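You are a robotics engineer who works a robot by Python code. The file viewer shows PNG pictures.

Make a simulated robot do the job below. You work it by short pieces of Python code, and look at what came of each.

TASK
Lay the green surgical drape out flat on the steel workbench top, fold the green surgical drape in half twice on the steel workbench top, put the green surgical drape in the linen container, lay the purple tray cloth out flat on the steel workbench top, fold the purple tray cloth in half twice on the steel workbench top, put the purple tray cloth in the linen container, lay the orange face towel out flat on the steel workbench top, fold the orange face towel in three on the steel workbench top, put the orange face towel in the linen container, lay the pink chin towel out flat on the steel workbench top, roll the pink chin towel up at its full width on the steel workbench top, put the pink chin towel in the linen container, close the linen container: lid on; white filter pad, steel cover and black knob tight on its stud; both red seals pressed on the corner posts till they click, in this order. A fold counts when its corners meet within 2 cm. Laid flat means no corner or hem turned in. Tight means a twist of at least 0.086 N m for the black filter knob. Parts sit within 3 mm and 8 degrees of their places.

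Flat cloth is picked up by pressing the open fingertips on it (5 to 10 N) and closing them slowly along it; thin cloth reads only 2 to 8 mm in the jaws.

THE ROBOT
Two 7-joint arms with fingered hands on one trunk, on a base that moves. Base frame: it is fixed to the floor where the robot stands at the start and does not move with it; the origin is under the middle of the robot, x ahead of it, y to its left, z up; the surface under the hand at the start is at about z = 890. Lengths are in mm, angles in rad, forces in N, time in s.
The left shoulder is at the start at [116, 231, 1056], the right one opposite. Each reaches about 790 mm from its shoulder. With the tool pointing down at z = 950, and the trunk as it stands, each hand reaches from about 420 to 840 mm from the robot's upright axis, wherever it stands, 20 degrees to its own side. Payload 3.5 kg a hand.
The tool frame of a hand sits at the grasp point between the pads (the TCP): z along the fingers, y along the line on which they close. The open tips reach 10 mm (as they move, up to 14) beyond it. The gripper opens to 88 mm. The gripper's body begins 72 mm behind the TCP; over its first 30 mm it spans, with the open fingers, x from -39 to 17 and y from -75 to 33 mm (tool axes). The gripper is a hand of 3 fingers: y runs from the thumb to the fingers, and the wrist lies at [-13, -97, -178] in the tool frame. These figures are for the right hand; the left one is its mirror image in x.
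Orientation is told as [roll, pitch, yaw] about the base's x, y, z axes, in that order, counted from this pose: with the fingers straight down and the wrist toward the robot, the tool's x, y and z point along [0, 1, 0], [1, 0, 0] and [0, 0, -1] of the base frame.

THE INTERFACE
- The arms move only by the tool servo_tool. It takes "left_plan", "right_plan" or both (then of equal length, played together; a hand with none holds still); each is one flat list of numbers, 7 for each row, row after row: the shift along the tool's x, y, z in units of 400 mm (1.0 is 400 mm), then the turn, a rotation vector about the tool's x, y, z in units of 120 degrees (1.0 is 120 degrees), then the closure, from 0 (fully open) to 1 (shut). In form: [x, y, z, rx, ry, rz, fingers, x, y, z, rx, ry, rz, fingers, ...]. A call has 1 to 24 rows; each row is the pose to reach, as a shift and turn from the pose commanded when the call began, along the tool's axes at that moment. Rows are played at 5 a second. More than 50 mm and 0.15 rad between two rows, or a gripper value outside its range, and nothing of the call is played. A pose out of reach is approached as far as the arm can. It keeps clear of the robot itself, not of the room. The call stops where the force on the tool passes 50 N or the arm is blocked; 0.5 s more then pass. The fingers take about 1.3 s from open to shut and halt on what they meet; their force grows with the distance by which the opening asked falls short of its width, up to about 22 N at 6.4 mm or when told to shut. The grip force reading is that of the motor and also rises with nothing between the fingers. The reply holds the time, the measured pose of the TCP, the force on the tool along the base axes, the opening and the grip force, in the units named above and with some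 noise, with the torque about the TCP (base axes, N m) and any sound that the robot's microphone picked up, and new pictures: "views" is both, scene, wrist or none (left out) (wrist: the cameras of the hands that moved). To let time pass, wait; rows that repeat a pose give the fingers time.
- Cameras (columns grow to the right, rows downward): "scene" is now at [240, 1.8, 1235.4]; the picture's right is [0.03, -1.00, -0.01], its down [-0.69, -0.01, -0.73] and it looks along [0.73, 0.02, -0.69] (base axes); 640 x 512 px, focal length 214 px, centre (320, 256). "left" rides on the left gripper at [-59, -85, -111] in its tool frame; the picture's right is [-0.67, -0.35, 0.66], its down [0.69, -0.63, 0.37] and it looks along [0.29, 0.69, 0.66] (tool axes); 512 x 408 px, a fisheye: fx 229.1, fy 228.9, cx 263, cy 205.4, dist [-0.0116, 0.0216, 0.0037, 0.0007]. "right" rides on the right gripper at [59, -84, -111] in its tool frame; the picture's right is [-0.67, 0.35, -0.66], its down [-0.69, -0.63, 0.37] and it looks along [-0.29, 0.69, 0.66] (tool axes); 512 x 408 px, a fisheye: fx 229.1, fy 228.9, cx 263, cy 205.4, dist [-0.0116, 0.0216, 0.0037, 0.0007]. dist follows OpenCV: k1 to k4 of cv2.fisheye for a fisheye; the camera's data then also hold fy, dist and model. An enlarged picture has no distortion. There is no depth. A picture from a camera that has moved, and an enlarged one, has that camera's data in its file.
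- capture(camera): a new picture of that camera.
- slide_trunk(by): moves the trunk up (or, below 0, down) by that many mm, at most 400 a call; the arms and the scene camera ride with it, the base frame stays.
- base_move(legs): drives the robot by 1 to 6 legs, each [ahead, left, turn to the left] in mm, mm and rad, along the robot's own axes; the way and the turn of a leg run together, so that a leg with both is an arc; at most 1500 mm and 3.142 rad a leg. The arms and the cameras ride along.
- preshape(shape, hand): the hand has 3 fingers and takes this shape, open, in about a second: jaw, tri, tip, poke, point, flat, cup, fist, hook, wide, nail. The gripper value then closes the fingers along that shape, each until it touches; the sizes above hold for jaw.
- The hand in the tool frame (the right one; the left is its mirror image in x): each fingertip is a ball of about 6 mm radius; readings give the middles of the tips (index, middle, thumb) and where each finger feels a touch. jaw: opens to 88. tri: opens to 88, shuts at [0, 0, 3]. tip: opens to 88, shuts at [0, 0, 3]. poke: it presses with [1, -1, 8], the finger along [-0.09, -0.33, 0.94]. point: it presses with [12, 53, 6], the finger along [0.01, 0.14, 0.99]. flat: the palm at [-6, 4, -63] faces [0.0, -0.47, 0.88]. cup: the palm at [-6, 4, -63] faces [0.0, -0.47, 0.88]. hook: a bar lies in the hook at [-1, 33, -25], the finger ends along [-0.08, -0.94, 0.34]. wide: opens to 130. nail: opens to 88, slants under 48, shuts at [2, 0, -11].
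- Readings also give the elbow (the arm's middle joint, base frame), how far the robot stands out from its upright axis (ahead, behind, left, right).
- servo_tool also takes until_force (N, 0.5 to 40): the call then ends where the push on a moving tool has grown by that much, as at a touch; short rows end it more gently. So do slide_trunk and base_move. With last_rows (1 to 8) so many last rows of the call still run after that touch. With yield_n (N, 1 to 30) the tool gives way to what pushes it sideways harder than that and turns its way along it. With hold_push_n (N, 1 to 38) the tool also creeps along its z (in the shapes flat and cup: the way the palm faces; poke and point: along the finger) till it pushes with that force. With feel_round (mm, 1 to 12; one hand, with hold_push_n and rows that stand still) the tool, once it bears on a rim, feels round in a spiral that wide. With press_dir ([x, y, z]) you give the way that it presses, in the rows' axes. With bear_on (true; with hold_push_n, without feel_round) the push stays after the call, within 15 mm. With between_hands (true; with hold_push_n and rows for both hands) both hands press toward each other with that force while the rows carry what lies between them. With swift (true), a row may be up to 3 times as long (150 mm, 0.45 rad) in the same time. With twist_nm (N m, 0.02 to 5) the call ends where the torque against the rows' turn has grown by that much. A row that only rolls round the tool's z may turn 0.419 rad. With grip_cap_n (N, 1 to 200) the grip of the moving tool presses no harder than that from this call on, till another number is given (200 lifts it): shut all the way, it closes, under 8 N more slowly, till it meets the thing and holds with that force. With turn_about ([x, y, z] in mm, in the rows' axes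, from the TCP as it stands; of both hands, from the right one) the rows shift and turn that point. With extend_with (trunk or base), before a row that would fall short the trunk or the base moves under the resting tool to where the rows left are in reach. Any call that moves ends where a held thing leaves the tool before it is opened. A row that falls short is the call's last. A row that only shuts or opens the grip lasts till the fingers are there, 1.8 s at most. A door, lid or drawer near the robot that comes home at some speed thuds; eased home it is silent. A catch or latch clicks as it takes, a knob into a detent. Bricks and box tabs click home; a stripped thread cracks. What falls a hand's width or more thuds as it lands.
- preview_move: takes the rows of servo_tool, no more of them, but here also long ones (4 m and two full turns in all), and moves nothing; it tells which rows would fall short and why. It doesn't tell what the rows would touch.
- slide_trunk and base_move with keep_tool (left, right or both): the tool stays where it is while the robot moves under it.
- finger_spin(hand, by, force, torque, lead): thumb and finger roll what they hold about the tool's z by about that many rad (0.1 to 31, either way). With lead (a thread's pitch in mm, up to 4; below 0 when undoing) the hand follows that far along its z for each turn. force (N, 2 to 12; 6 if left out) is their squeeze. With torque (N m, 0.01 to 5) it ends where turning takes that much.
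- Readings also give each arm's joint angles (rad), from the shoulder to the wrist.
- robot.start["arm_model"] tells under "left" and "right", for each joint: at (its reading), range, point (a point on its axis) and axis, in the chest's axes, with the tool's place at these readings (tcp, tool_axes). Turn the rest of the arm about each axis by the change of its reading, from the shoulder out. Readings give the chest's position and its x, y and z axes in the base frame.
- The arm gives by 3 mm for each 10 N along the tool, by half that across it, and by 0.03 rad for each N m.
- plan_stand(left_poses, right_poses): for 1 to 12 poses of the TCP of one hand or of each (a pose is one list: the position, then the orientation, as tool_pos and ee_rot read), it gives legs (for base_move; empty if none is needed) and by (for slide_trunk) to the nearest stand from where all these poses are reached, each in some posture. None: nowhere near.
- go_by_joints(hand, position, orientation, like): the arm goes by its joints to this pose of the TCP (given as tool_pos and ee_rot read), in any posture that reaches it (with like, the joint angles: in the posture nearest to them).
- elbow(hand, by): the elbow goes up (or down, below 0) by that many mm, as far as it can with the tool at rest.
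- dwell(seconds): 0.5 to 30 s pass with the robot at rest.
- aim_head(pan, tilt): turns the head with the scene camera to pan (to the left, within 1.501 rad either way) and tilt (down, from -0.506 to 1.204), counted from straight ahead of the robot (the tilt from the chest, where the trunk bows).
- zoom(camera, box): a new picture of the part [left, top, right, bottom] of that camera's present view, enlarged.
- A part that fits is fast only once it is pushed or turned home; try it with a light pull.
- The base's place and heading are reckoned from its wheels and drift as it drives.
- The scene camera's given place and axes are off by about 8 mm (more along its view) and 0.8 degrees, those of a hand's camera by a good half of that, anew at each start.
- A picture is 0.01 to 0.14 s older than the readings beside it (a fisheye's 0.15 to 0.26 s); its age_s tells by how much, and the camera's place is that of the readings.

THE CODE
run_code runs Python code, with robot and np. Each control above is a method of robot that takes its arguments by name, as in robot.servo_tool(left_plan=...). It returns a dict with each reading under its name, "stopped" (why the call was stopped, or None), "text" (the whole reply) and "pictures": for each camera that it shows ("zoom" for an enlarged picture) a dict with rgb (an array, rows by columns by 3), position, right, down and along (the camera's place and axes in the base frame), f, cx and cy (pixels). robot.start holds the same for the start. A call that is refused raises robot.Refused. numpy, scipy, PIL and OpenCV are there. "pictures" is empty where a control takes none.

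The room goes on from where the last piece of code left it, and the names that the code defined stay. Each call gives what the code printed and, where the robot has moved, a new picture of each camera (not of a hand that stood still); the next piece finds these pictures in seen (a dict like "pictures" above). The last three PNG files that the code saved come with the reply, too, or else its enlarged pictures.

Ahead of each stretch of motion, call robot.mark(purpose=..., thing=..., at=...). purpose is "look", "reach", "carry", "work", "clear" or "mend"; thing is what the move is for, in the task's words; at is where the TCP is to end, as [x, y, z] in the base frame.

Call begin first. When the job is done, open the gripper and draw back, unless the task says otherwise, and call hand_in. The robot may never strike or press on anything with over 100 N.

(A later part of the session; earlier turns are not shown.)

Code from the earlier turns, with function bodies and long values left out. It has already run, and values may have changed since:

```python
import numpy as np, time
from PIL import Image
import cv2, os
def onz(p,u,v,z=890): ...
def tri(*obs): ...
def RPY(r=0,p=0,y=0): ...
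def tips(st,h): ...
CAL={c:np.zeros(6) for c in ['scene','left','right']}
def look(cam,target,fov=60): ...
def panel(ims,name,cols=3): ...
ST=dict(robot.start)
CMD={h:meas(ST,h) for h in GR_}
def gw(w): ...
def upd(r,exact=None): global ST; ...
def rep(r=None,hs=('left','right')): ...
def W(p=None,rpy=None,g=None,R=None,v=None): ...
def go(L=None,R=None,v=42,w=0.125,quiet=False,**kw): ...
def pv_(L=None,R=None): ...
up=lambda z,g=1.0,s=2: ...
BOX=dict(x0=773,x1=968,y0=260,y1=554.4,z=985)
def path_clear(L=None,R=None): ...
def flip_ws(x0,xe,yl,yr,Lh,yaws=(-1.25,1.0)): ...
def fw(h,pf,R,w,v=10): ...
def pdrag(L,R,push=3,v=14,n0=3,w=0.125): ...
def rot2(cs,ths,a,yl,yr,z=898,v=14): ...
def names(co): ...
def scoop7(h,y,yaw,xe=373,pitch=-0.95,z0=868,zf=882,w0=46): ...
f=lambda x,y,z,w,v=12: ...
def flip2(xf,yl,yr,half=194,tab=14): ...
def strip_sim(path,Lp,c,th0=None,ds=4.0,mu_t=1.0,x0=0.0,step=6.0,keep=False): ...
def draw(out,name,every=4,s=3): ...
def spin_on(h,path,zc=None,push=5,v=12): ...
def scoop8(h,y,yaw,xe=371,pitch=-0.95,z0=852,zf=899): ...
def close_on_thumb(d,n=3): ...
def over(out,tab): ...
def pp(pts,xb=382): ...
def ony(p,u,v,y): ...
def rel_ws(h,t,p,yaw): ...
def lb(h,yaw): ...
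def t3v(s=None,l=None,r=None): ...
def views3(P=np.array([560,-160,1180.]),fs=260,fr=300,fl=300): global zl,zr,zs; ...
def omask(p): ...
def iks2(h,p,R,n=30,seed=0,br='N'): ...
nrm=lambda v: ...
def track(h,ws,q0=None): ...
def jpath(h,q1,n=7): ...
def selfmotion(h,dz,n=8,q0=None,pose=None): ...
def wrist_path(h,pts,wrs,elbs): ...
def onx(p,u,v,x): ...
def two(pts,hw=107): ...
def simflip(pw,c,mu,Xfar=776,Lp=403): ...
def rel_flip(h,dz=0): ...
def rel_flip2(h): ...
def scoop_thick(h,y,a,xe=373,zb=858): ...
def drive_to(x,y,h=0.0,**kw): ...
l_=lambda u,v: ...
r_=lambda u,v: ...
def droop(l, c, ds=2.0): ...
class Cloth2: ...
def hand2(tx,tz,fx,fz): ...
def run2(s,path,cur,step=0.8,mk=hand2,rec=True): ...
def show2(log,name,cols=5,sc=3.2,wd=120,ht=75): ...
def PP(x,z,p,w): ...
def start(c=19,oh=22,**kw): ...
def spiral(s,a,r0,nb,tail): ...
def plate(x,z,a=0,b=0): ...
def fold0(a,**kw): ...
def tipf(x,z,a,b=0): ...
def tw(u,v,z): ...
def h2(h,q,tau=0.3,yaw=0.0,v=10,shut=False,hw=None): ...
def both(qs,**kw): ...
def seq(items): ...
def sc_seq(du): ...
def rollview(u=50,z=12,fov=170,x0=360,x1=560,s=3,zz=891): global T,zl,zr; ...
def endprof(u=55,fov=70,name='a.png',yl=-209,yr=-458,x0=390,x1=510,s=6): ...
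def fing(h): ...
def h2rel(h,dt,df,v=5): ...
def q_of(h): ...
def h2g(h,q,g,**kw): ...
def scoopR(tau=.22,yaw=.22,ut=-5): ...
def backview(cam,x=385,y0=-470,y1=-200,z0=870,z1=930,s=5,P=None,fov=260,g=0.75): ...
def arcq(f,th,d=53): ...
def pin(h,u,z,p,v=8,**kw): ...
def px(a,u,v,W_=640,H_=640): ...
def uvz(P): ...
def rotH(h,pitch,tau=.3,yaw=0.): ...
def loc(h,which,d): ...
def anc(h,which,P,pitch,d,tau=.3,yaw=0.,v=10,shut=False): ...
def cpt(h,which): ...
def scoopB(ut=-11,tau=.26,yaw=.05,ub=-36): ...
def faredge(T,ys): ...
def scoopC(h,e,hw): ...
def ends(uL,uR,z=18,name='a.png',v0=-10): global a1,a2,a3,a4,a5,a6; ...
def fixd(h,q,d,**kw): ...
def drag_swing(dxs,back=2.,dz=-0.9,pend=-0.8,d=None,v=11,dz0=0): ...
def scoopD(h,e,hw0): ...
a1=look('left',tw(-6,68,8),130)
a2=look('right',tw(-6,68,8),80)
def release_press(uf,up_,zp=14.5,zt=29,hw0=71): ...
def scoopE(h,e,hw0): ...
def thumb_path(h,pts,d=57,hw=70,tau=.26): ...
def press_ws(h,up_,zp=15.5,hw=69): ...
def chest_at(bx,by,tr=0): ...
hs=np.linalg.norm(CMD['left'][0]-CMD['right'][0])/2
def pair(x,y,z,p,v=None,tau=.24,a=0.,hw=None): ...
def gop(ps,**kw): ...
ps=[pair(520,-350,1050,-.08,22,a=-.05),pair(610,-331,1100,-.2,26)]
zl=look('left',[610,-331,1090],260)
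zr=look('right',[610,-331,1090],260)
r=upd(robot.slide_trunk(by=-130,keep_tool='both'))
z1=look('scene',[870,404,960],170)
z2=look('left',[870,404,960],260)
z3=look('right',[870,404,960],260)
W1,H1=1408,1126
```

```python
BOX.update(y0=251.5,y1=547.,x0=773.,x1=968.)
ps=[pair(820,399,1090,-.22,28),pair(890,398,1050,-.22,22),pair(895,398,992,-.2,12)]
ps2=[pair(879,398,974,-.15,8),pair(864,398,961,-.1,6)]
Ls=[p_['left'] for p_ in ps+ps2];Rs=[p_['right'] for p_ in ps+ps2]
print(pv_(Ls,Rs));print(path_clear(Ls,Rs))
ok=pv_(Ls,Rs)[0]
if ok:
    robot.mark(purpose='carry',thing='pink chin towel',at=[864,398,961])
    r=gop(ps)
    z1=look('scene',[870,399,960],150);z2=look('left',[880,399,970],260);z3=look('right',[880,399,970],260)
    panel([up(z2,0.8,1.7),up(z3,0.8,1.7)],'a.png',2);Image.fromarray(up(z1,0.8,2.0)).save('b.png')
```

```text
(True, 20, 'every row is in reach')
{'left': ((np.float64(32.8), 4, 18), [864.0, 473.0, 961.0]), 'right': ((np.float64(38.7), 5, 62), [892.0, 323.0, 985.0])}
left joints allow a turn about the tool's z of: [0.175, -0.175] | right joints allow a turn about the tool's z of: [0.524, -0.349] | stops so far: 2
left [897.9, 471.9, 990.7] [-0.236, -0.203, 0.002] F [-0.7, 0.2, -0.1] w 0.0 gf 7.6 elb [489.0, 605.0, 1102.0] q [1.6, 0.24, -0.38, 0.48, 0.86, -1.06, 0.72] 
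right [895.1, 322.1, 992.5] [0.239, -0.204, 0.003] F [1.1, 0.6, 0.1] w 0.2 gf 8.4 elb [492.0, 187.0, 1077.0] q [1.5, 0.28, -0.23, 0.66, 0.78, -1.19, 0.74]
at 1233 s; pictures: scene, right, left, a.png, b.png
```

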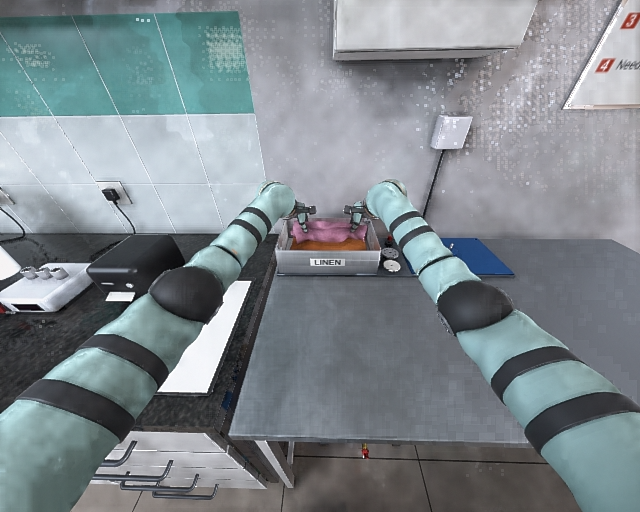

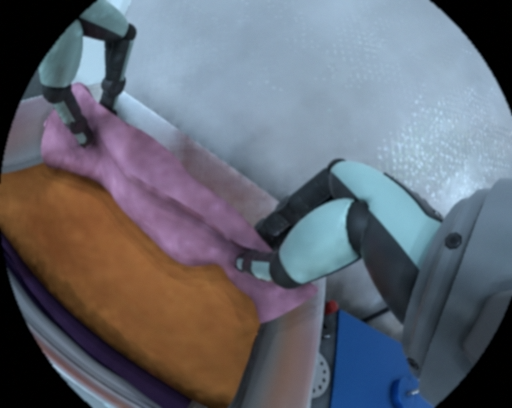

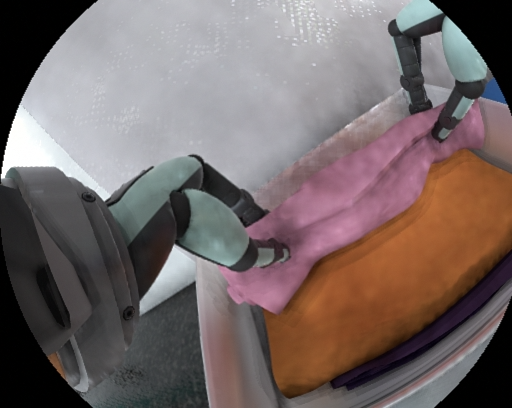

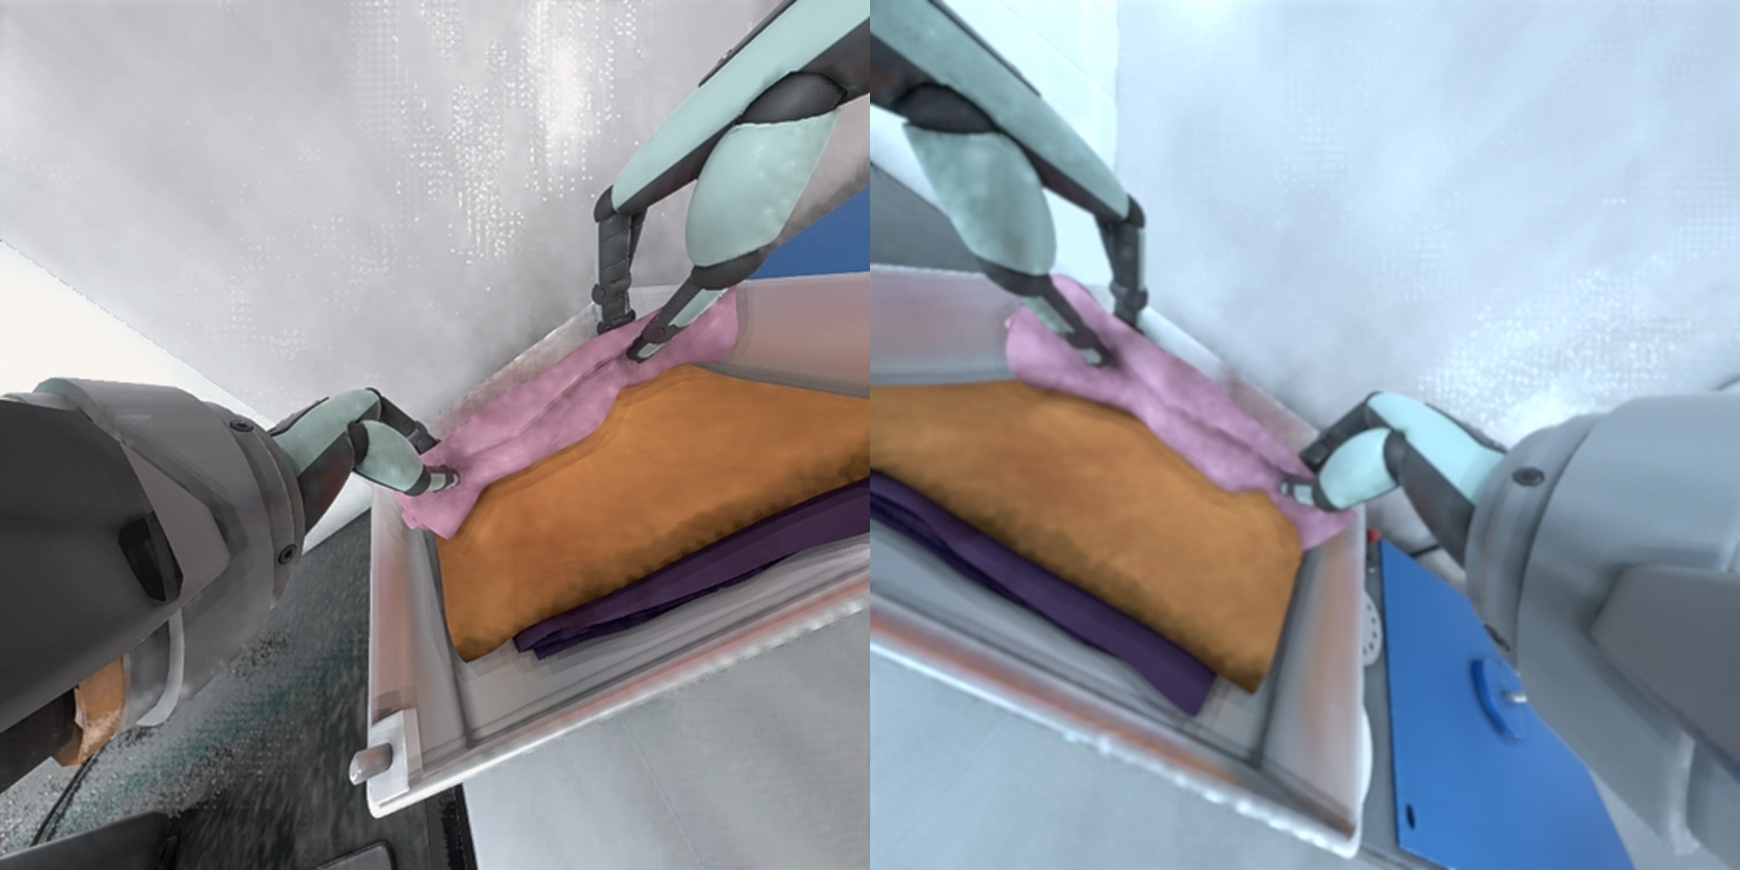

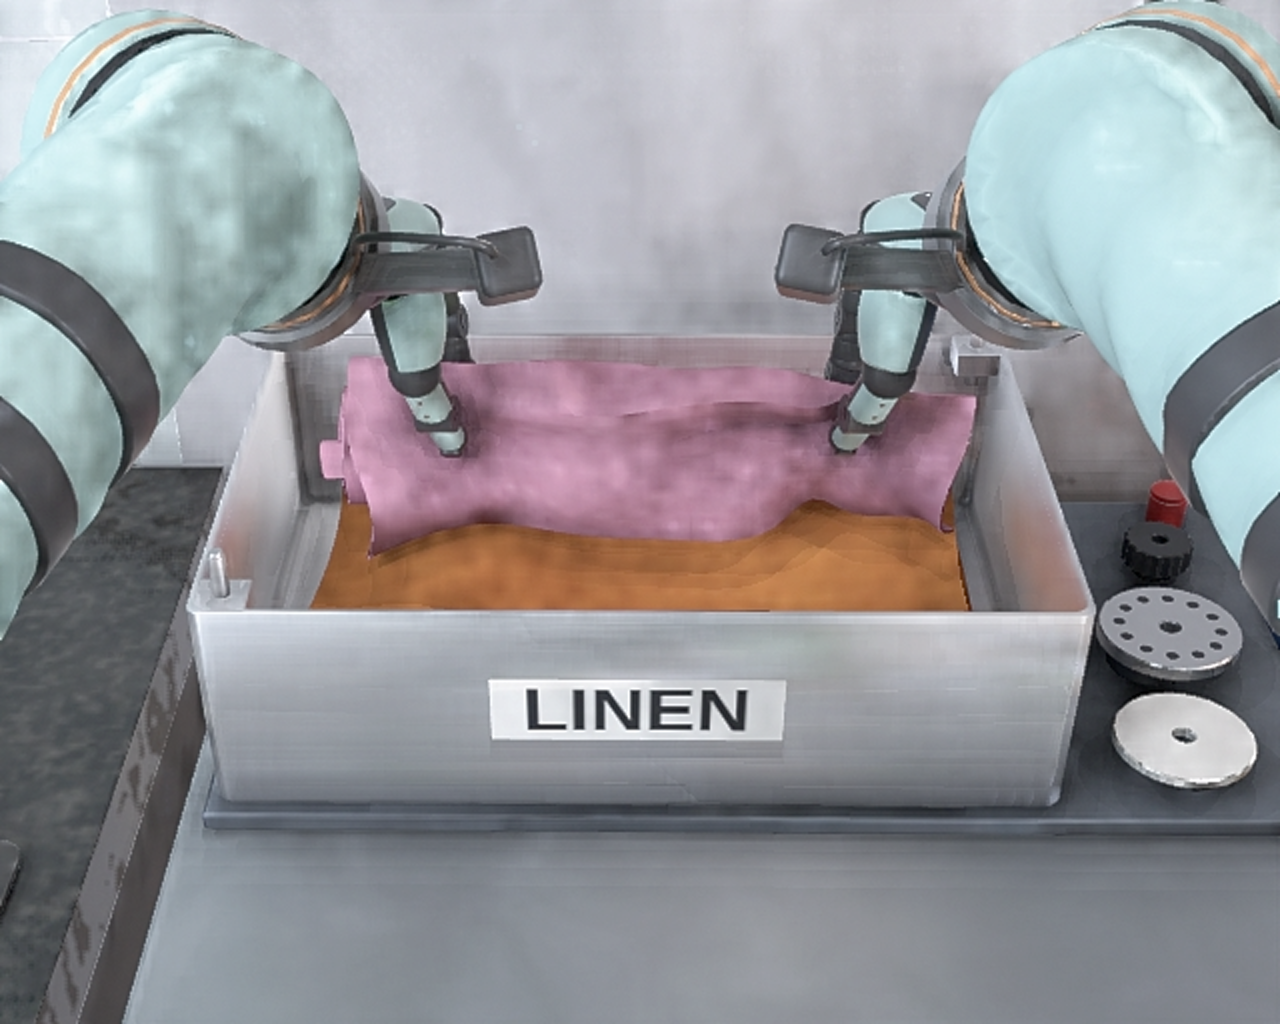

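```python
ps2=[pair(888,398,981,-.18,7),pair(868,398,973,-.14,8),pair(851,398,963,-.1,6)]
Ls=[p_['left'] for p_ in ps2];Rs=[p_['right'] for p_ in ps2]
print(pv_(Ls,Rs));print(path_clear(Ls,Rs))
robot.mark(purpose='carry',thing='pink chin towel',at=[851,398,963])
r=gop(ps2)
z1=look('scene',[870,399,960],150);z2=look('left',[860,399,950],240);z3=look('right',[860,399,950],240)
panel([up(z2,0.8,1.7),up(z3,0.8,1.7)],'a.png',2);Image.fromarray(up(z1,0.8,2.0)).save('b.png')
```

```text
(True, 9, 'every row is in reach')
{'left': ((np.float64(32.6), 4, 11), [851.0, 473.0, 963.0]), 'right': ((np.float64(34.9), 0, 9), [851.0, 323.0, 963.0])}
left joints allow a turn about the tool's z of: [0.698, -0.698] | right joints allow a turn about the tool's z of: [0.873, -0.873] | stops so far: 2
left [850.0, 473.0, 962.7] [-0.238, -0.101, 0.002] F [0.6, 0.6, 0.6] w 0.0 gf 8.0 elb [481.0, 642.0, 1043.0] q [1.39, 0.29, -0.35, 0.89, 0.89, -1.39, 0.95] 
right [851.1, 322.6, 964.2] [0.24, -0.101, -0.003] F [0.3, 0.4, 0.1] w 0.2 gf 7.5 elb [478.0, 172.0, 1028.0] q [1.33, 0.27, -0.2, 0.96, 0.83, -1.47, 0.91]
at 1236 s; pictures: scene, right, left, a.png, b.png
```

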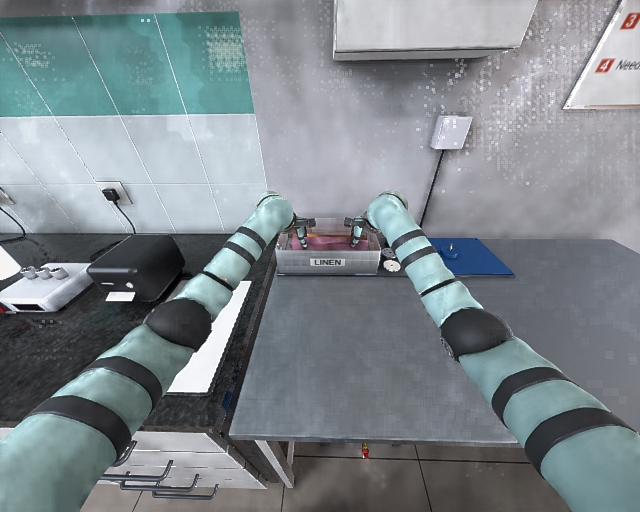

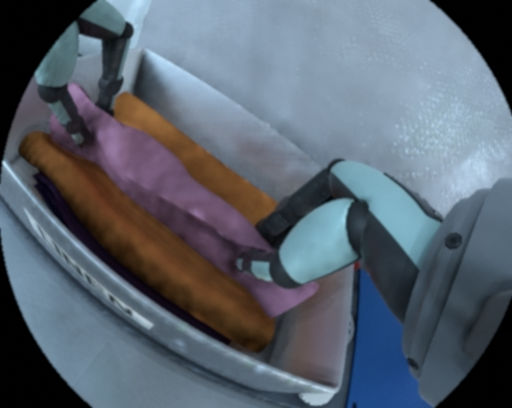

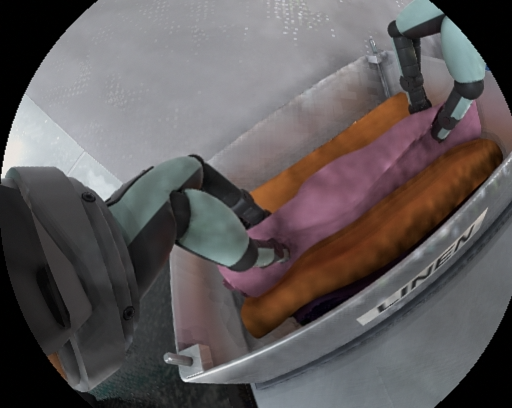

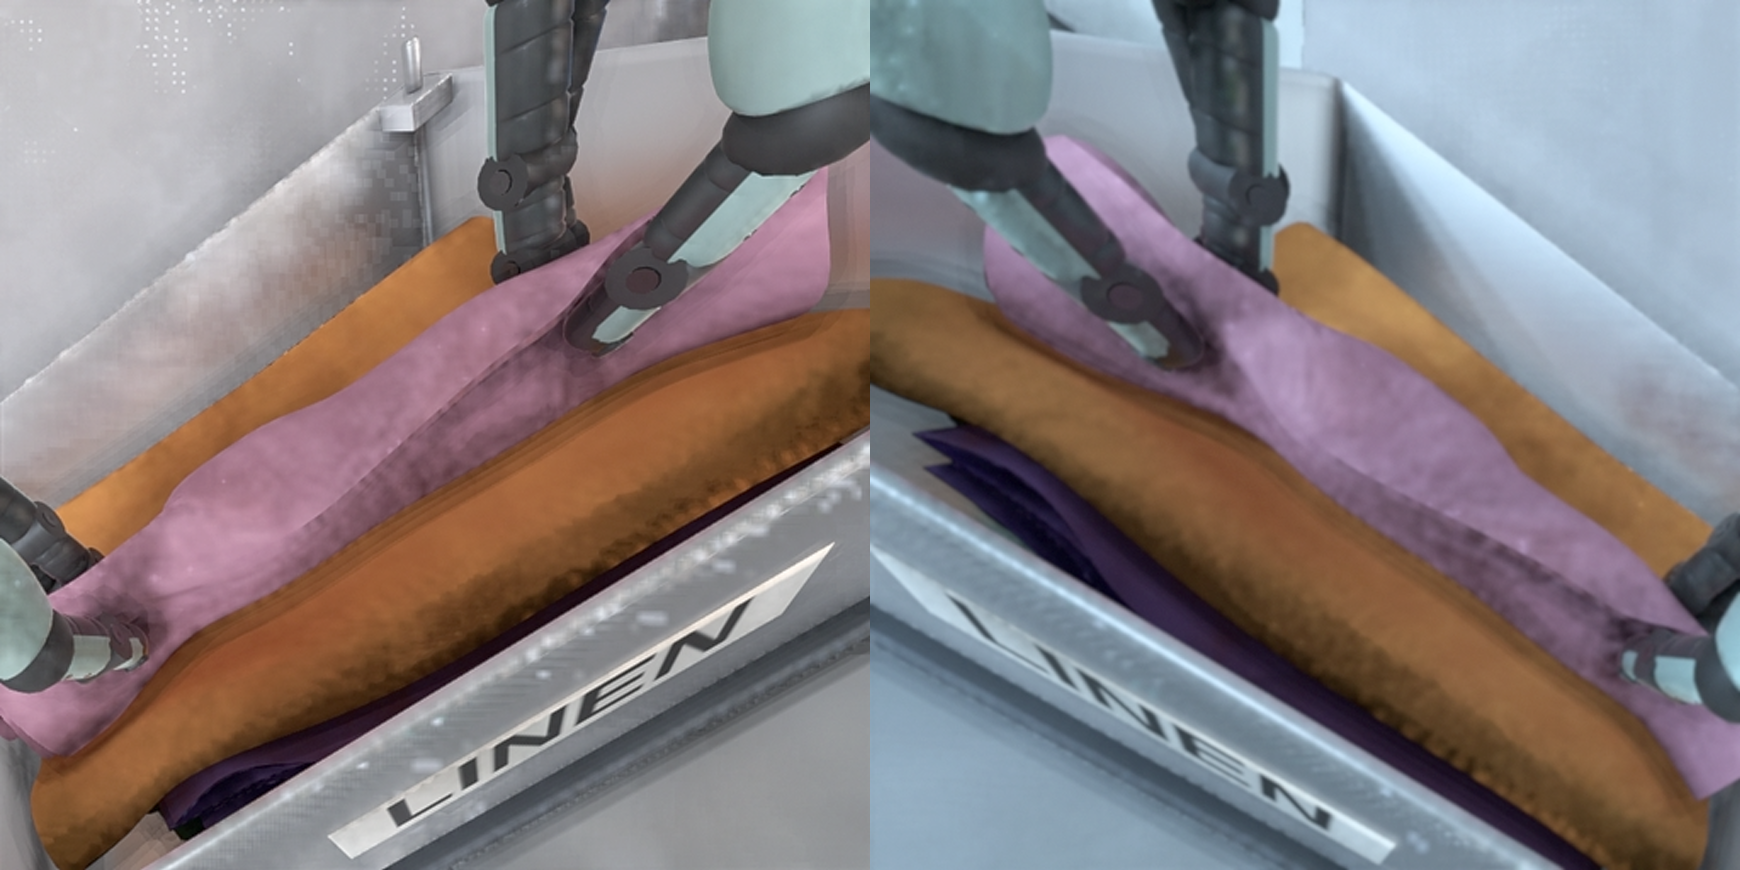

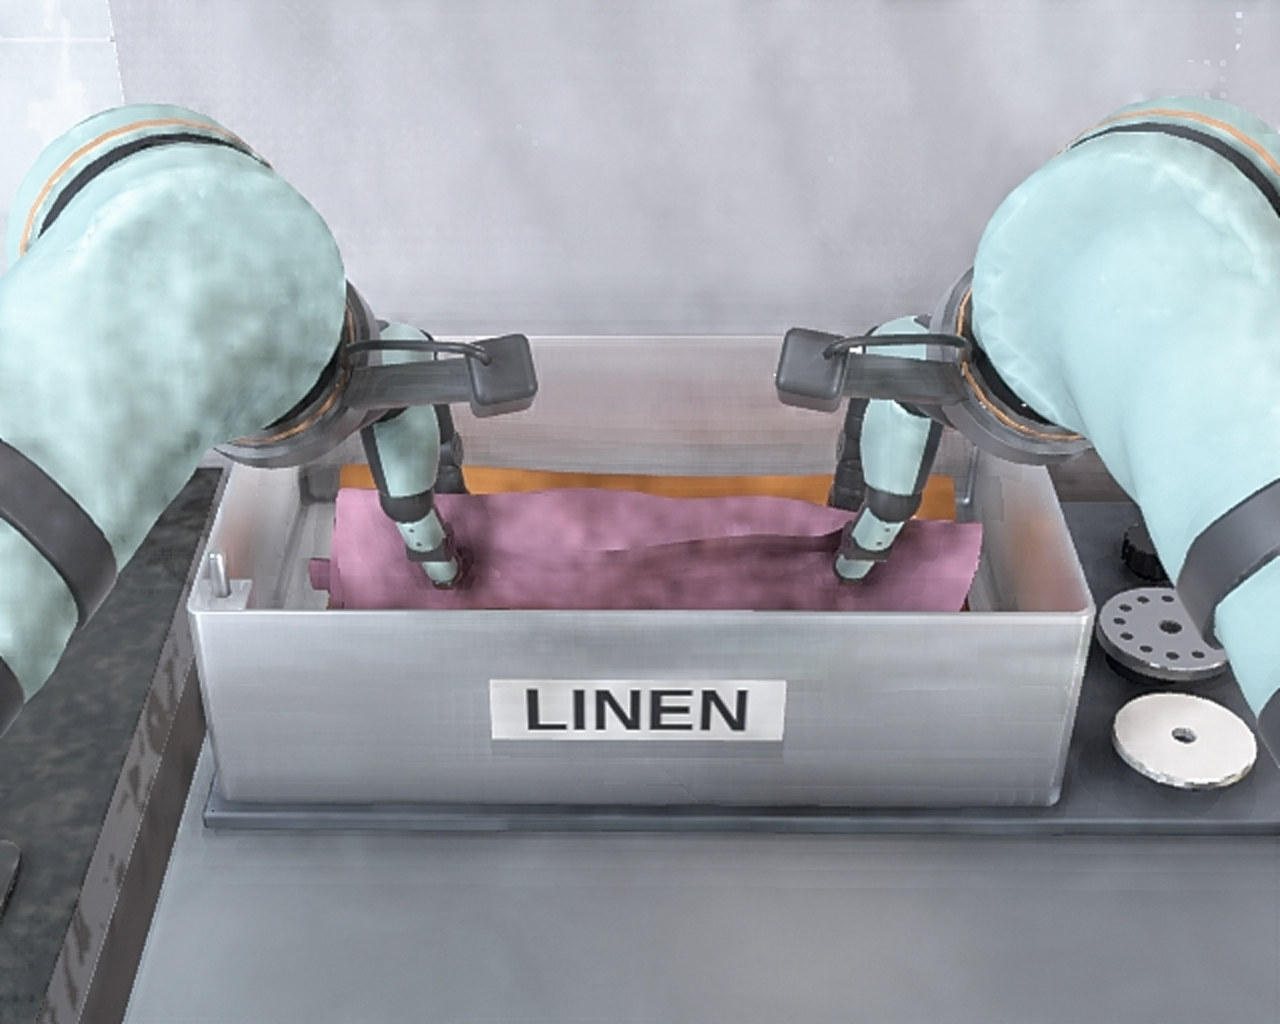

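```python
def pg(*a,g=None,**kw):
    o=pair(*a,**kw)
    for h in o: o[h]['g']=g
    return o
ps=[pg(851,398,959,-.08,4,g=1.0),pg(860,398,958,-.05,5,g=gw(26)),pg(872,398,960,-.05,6,g=gw(68)),pg(871,398,1000,-.1,14,g=gw(72)),pg(850,398,1055,-.2,24,g=gw(72))]
Ls=[p_['left'] for p_ in ps];Rs=[p_['right'] for p_ in ps]
print(pv_(Ls,Rs));print(path_clear(Ls,Rs))
robot.mark(purpose='clear',thing='pink chin towel',at=[850,398,1055])
r=gop(ps,grip_cap_n=200)
z1=look('scene',[870,399,960],150);z2=look('left',[865,399,950],190);z3=look('right',[865,399,950],190)
panel([up(z2,0.8,1.7),up(z3,0.8,1.7)],'a.png',2);Image.fromarray(up(z1,0.8,2.0)).save('b.png')
```

```text
(True, 13, 'every row is in reach')
{'left': ((np.float64(30.2), 4, 17), [852.0, 473.0, 959.0]), 'right': ((np.float64(30.0), 5, 62), [872.0, 323.0, 961.0])}
left joints allow a turn about the tool's z of: [0.873, -0.873] | right joints allow a turn about the tool's z of: [0.873, -1.047] | stops so far: 2
left [848.9, 473.4, 1053.3] [-0.238, -0.193, 0.004] F [-0.2, -0.6, 0.3] w 71.5 gf 0.0 elb [484.0, 642.0, 1073.0] q [1.48, 0.32, -0.3, 0.99, 0.92, -1.52, 1.01] 
right [849.6, 324.2, 1054.8] [0.24, -0.197, -0.003] F [0.4, 0.5, -0.8] w 72.4 gf 0.1 elb [489.0, 171.0, 1060.0] q [1.43, 0.32, -0.18, 1.04, 0.88, -1.58, 0.97]
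at 1239 s; pictures: scene, right, left, a.png, b.png
```

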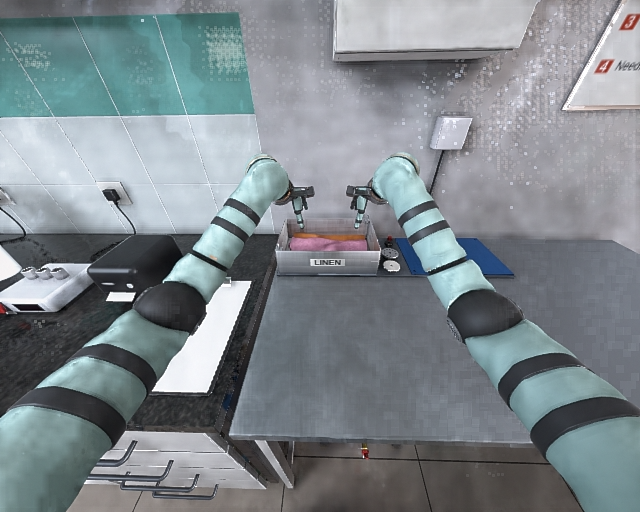

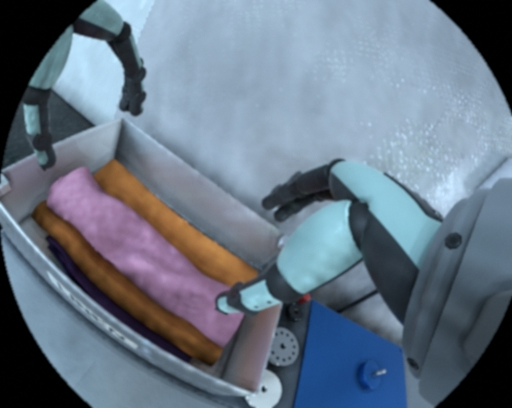

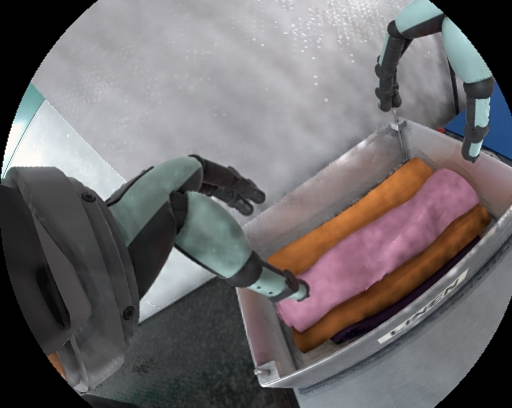

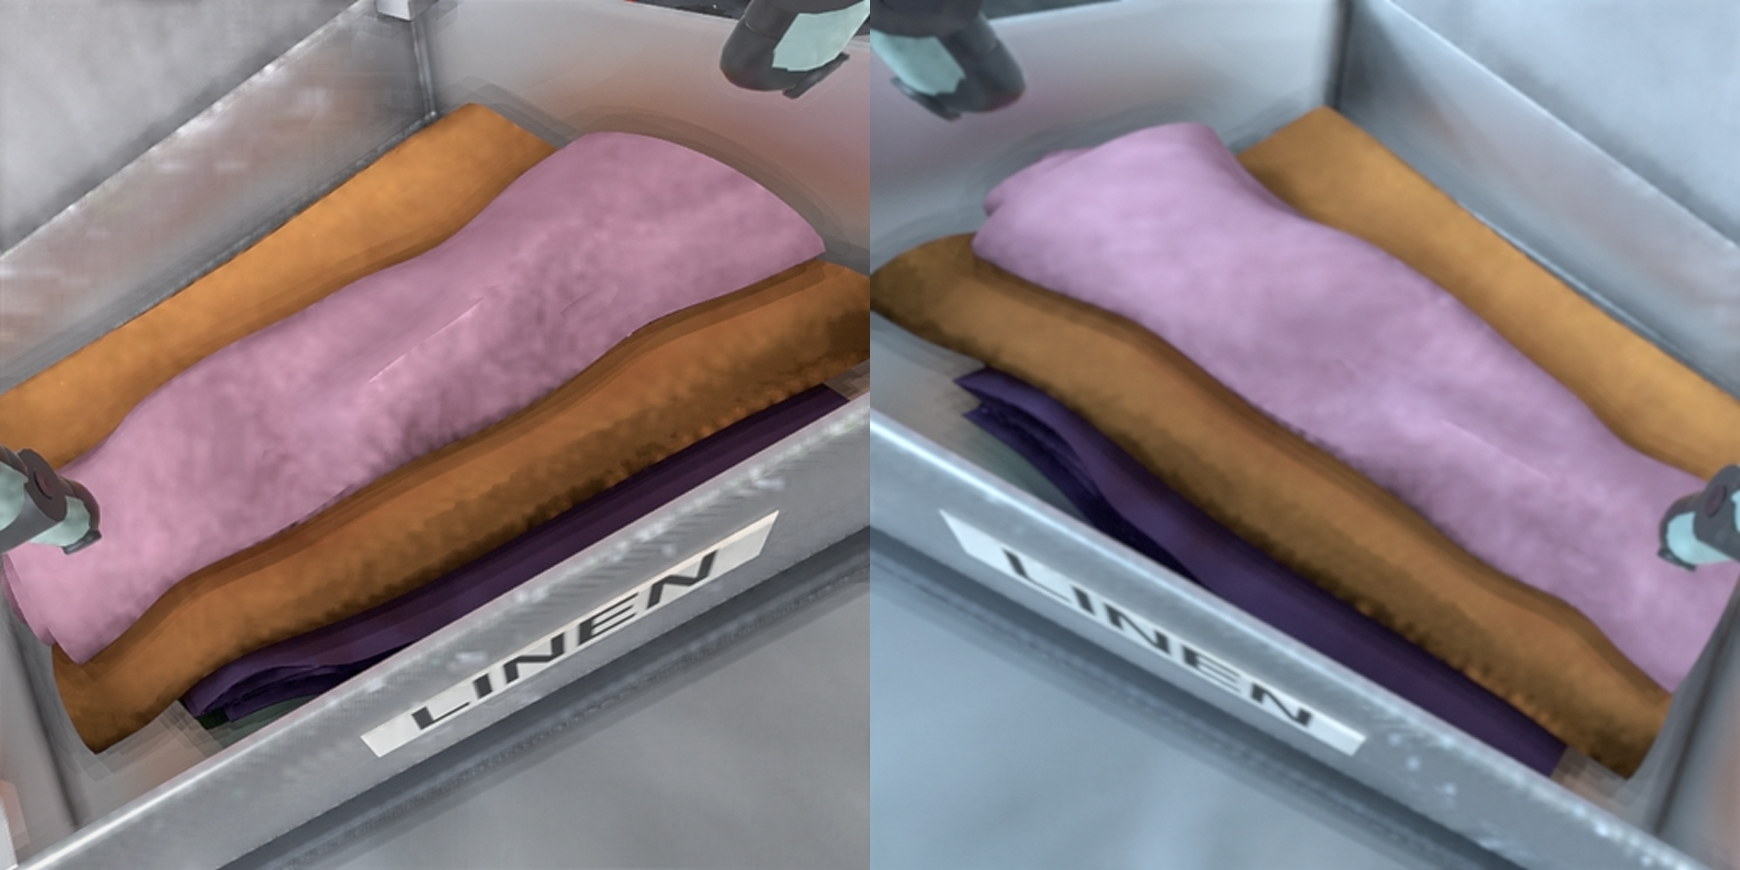

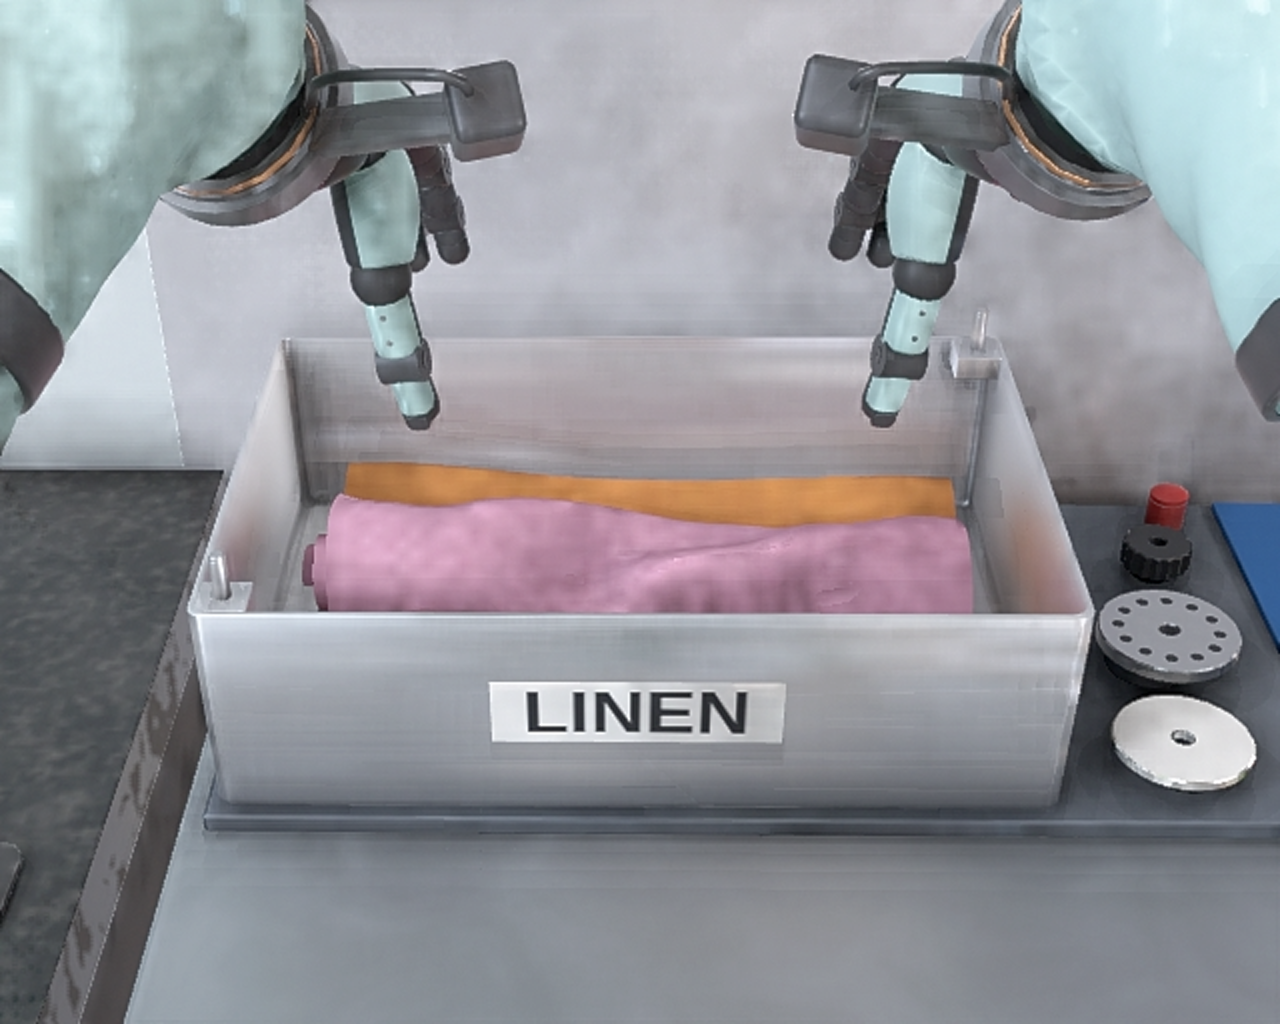

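```python
W1,H1=1280,1024
print('left top',tri(px(z1,343,493,W1,H1),px(z3,335,124,870,870)))
print('crease',tri(px(z2,430,337,870,870),px(z3,615,447,870,870)),tri(px(z1,735,549,W1,H1),px(z2,440,330,870,870)))
s1=look('scene',[860,200,915],40);s2=look('scene',[870,0,915],44);s3=look('scene',[870,0,905],130)
r1=look('right',[870,0,915],60);r2=look('right',[860,200,915],110);r3=look('right',[870,20,905],190)
panel([cv2.resize(np.array(up(a,0.75,1)),(640,int(640*a['rgb'].shape[0]/a['rgb'].shape[1]))) for a in(s1,s2,s3,r2,r1,r3)],'a.png',3)
```

```text
left top (array([882.1, 513.1, 962.7]), [0.1, 0.1])
crease (array([833.8, 371.6, 976.7]), [1.2, 1.2]) (array([841.4, 364.3, 965.2]), [0.8, 0.8])
at 1239 s; pictures: a.png
```

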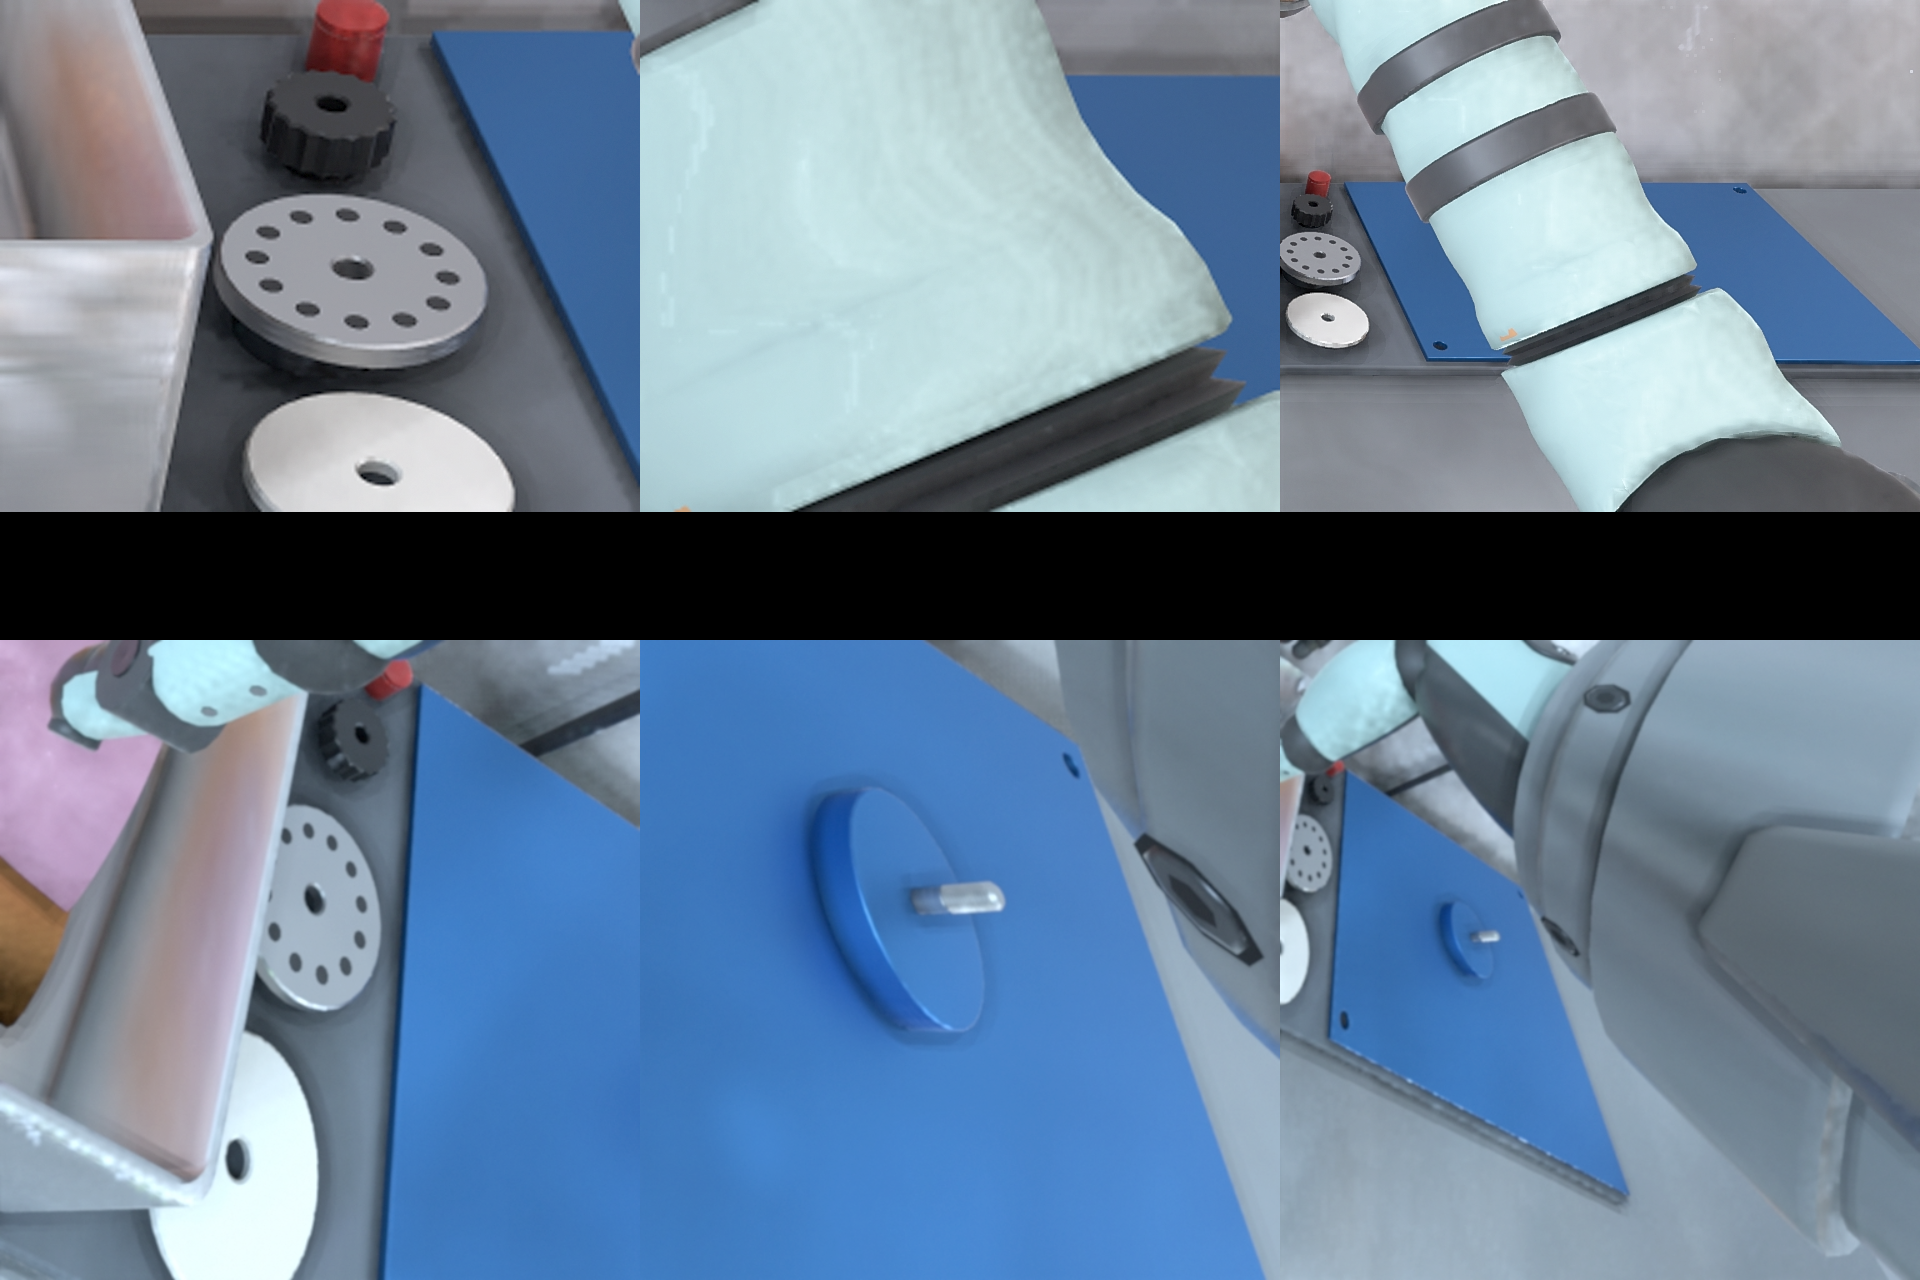

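```python
print(r['text'])
print(CAL)
p1=look('left',[782,538,993],40);p2=look('right',[782,538,993],50);p3=look('scene',[782,538,993],22)
p4=look('left',[957,261,993],30);p5=look('right',[957,261,993],40);p6=look('scene',[957,261,993],22)
panel([cv2.resize(np.array(up(a,0.9,1)),(640,int(640*a['rgb'].shape[0]/a['rgb'].shape[1]))) for a in(p1,p2,p3,p4,p5,p6)],'a.png',3)
```

```text
clock: 1238.8
left_tool_pos: [848.9, 473.4, 1053.3]
left_ee_rot: [-0.238, -0.193, 0.004]
left_force: [-0.2, -0.6, 0.3]
left_torque: [0.0, 0.02, 0.03]
left_grip_width: 71.5
left_grasp_force: 0.0
left_shape: jaw
left_fingertips: [[-5.7, 42.3, 3.2], [8.2, 41.4, 3.3], [0.2, -42.7, 3.1]]
left_joint angles: [1.48, 0.321, -0.298, 0.99, 0.92, -1.52, 1.011]
left_elbow: [484.5, 641.5, 1072.6]
right_tool_pos: [849.6, 324.2, 1054.8]
right_ee_rot: [0.24, -0.197, -0.003]
right_force: [0.4, 0.5, -0.8]
right_torque: [0.01, 0.02, -0.05]
right_grip_width: 72.4
right_grasp_force: 0.1
right_shape: jaw
right_fingertips: [[4.7, 41.2, 4.1], [-8.5, 40.6, 3.6], [0.4, -43.1, 3.1]]
right_joint angles: [1.433, 0.318, -0.185, 1.045, 0.876, -1.583, 0.974]
right_elbow: [489.3, 170.6, 1059.6]
left joints allow a turn about the tool's z of: [0.873, -0.873]
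right joints allow a turn about the tool's z of: [0.873, -1.047]
trunk travel left (down, up): [-197.0, 257.0]
robot x, y, heading: [105.5, 404.5, 0.011]
stands out: [798.0, 263.0, 307.0, 309.0]
chest position: [134.9, 404.1, 1119.6]
chest axes: [[0.9839, 0.0098, -0.1783], [-0.01, 1.0, 0.0001], [0.1783, 0.0017, 0.984]]
head pan, tilt: [0.024, 0.473]
stops so far: 2
{'scene': array([ 0. ,  0. ,  0. ,  2.1,  2. , -9.9]), 'left': array([ -0. ,  -0. ,   0. ,  -2.3,   2.5, -10.4]), 'right': array([-0. ,  0. , -0. ,  0.1,  0.4,  0.9])}
at 1239 s; pictures: a.png
```

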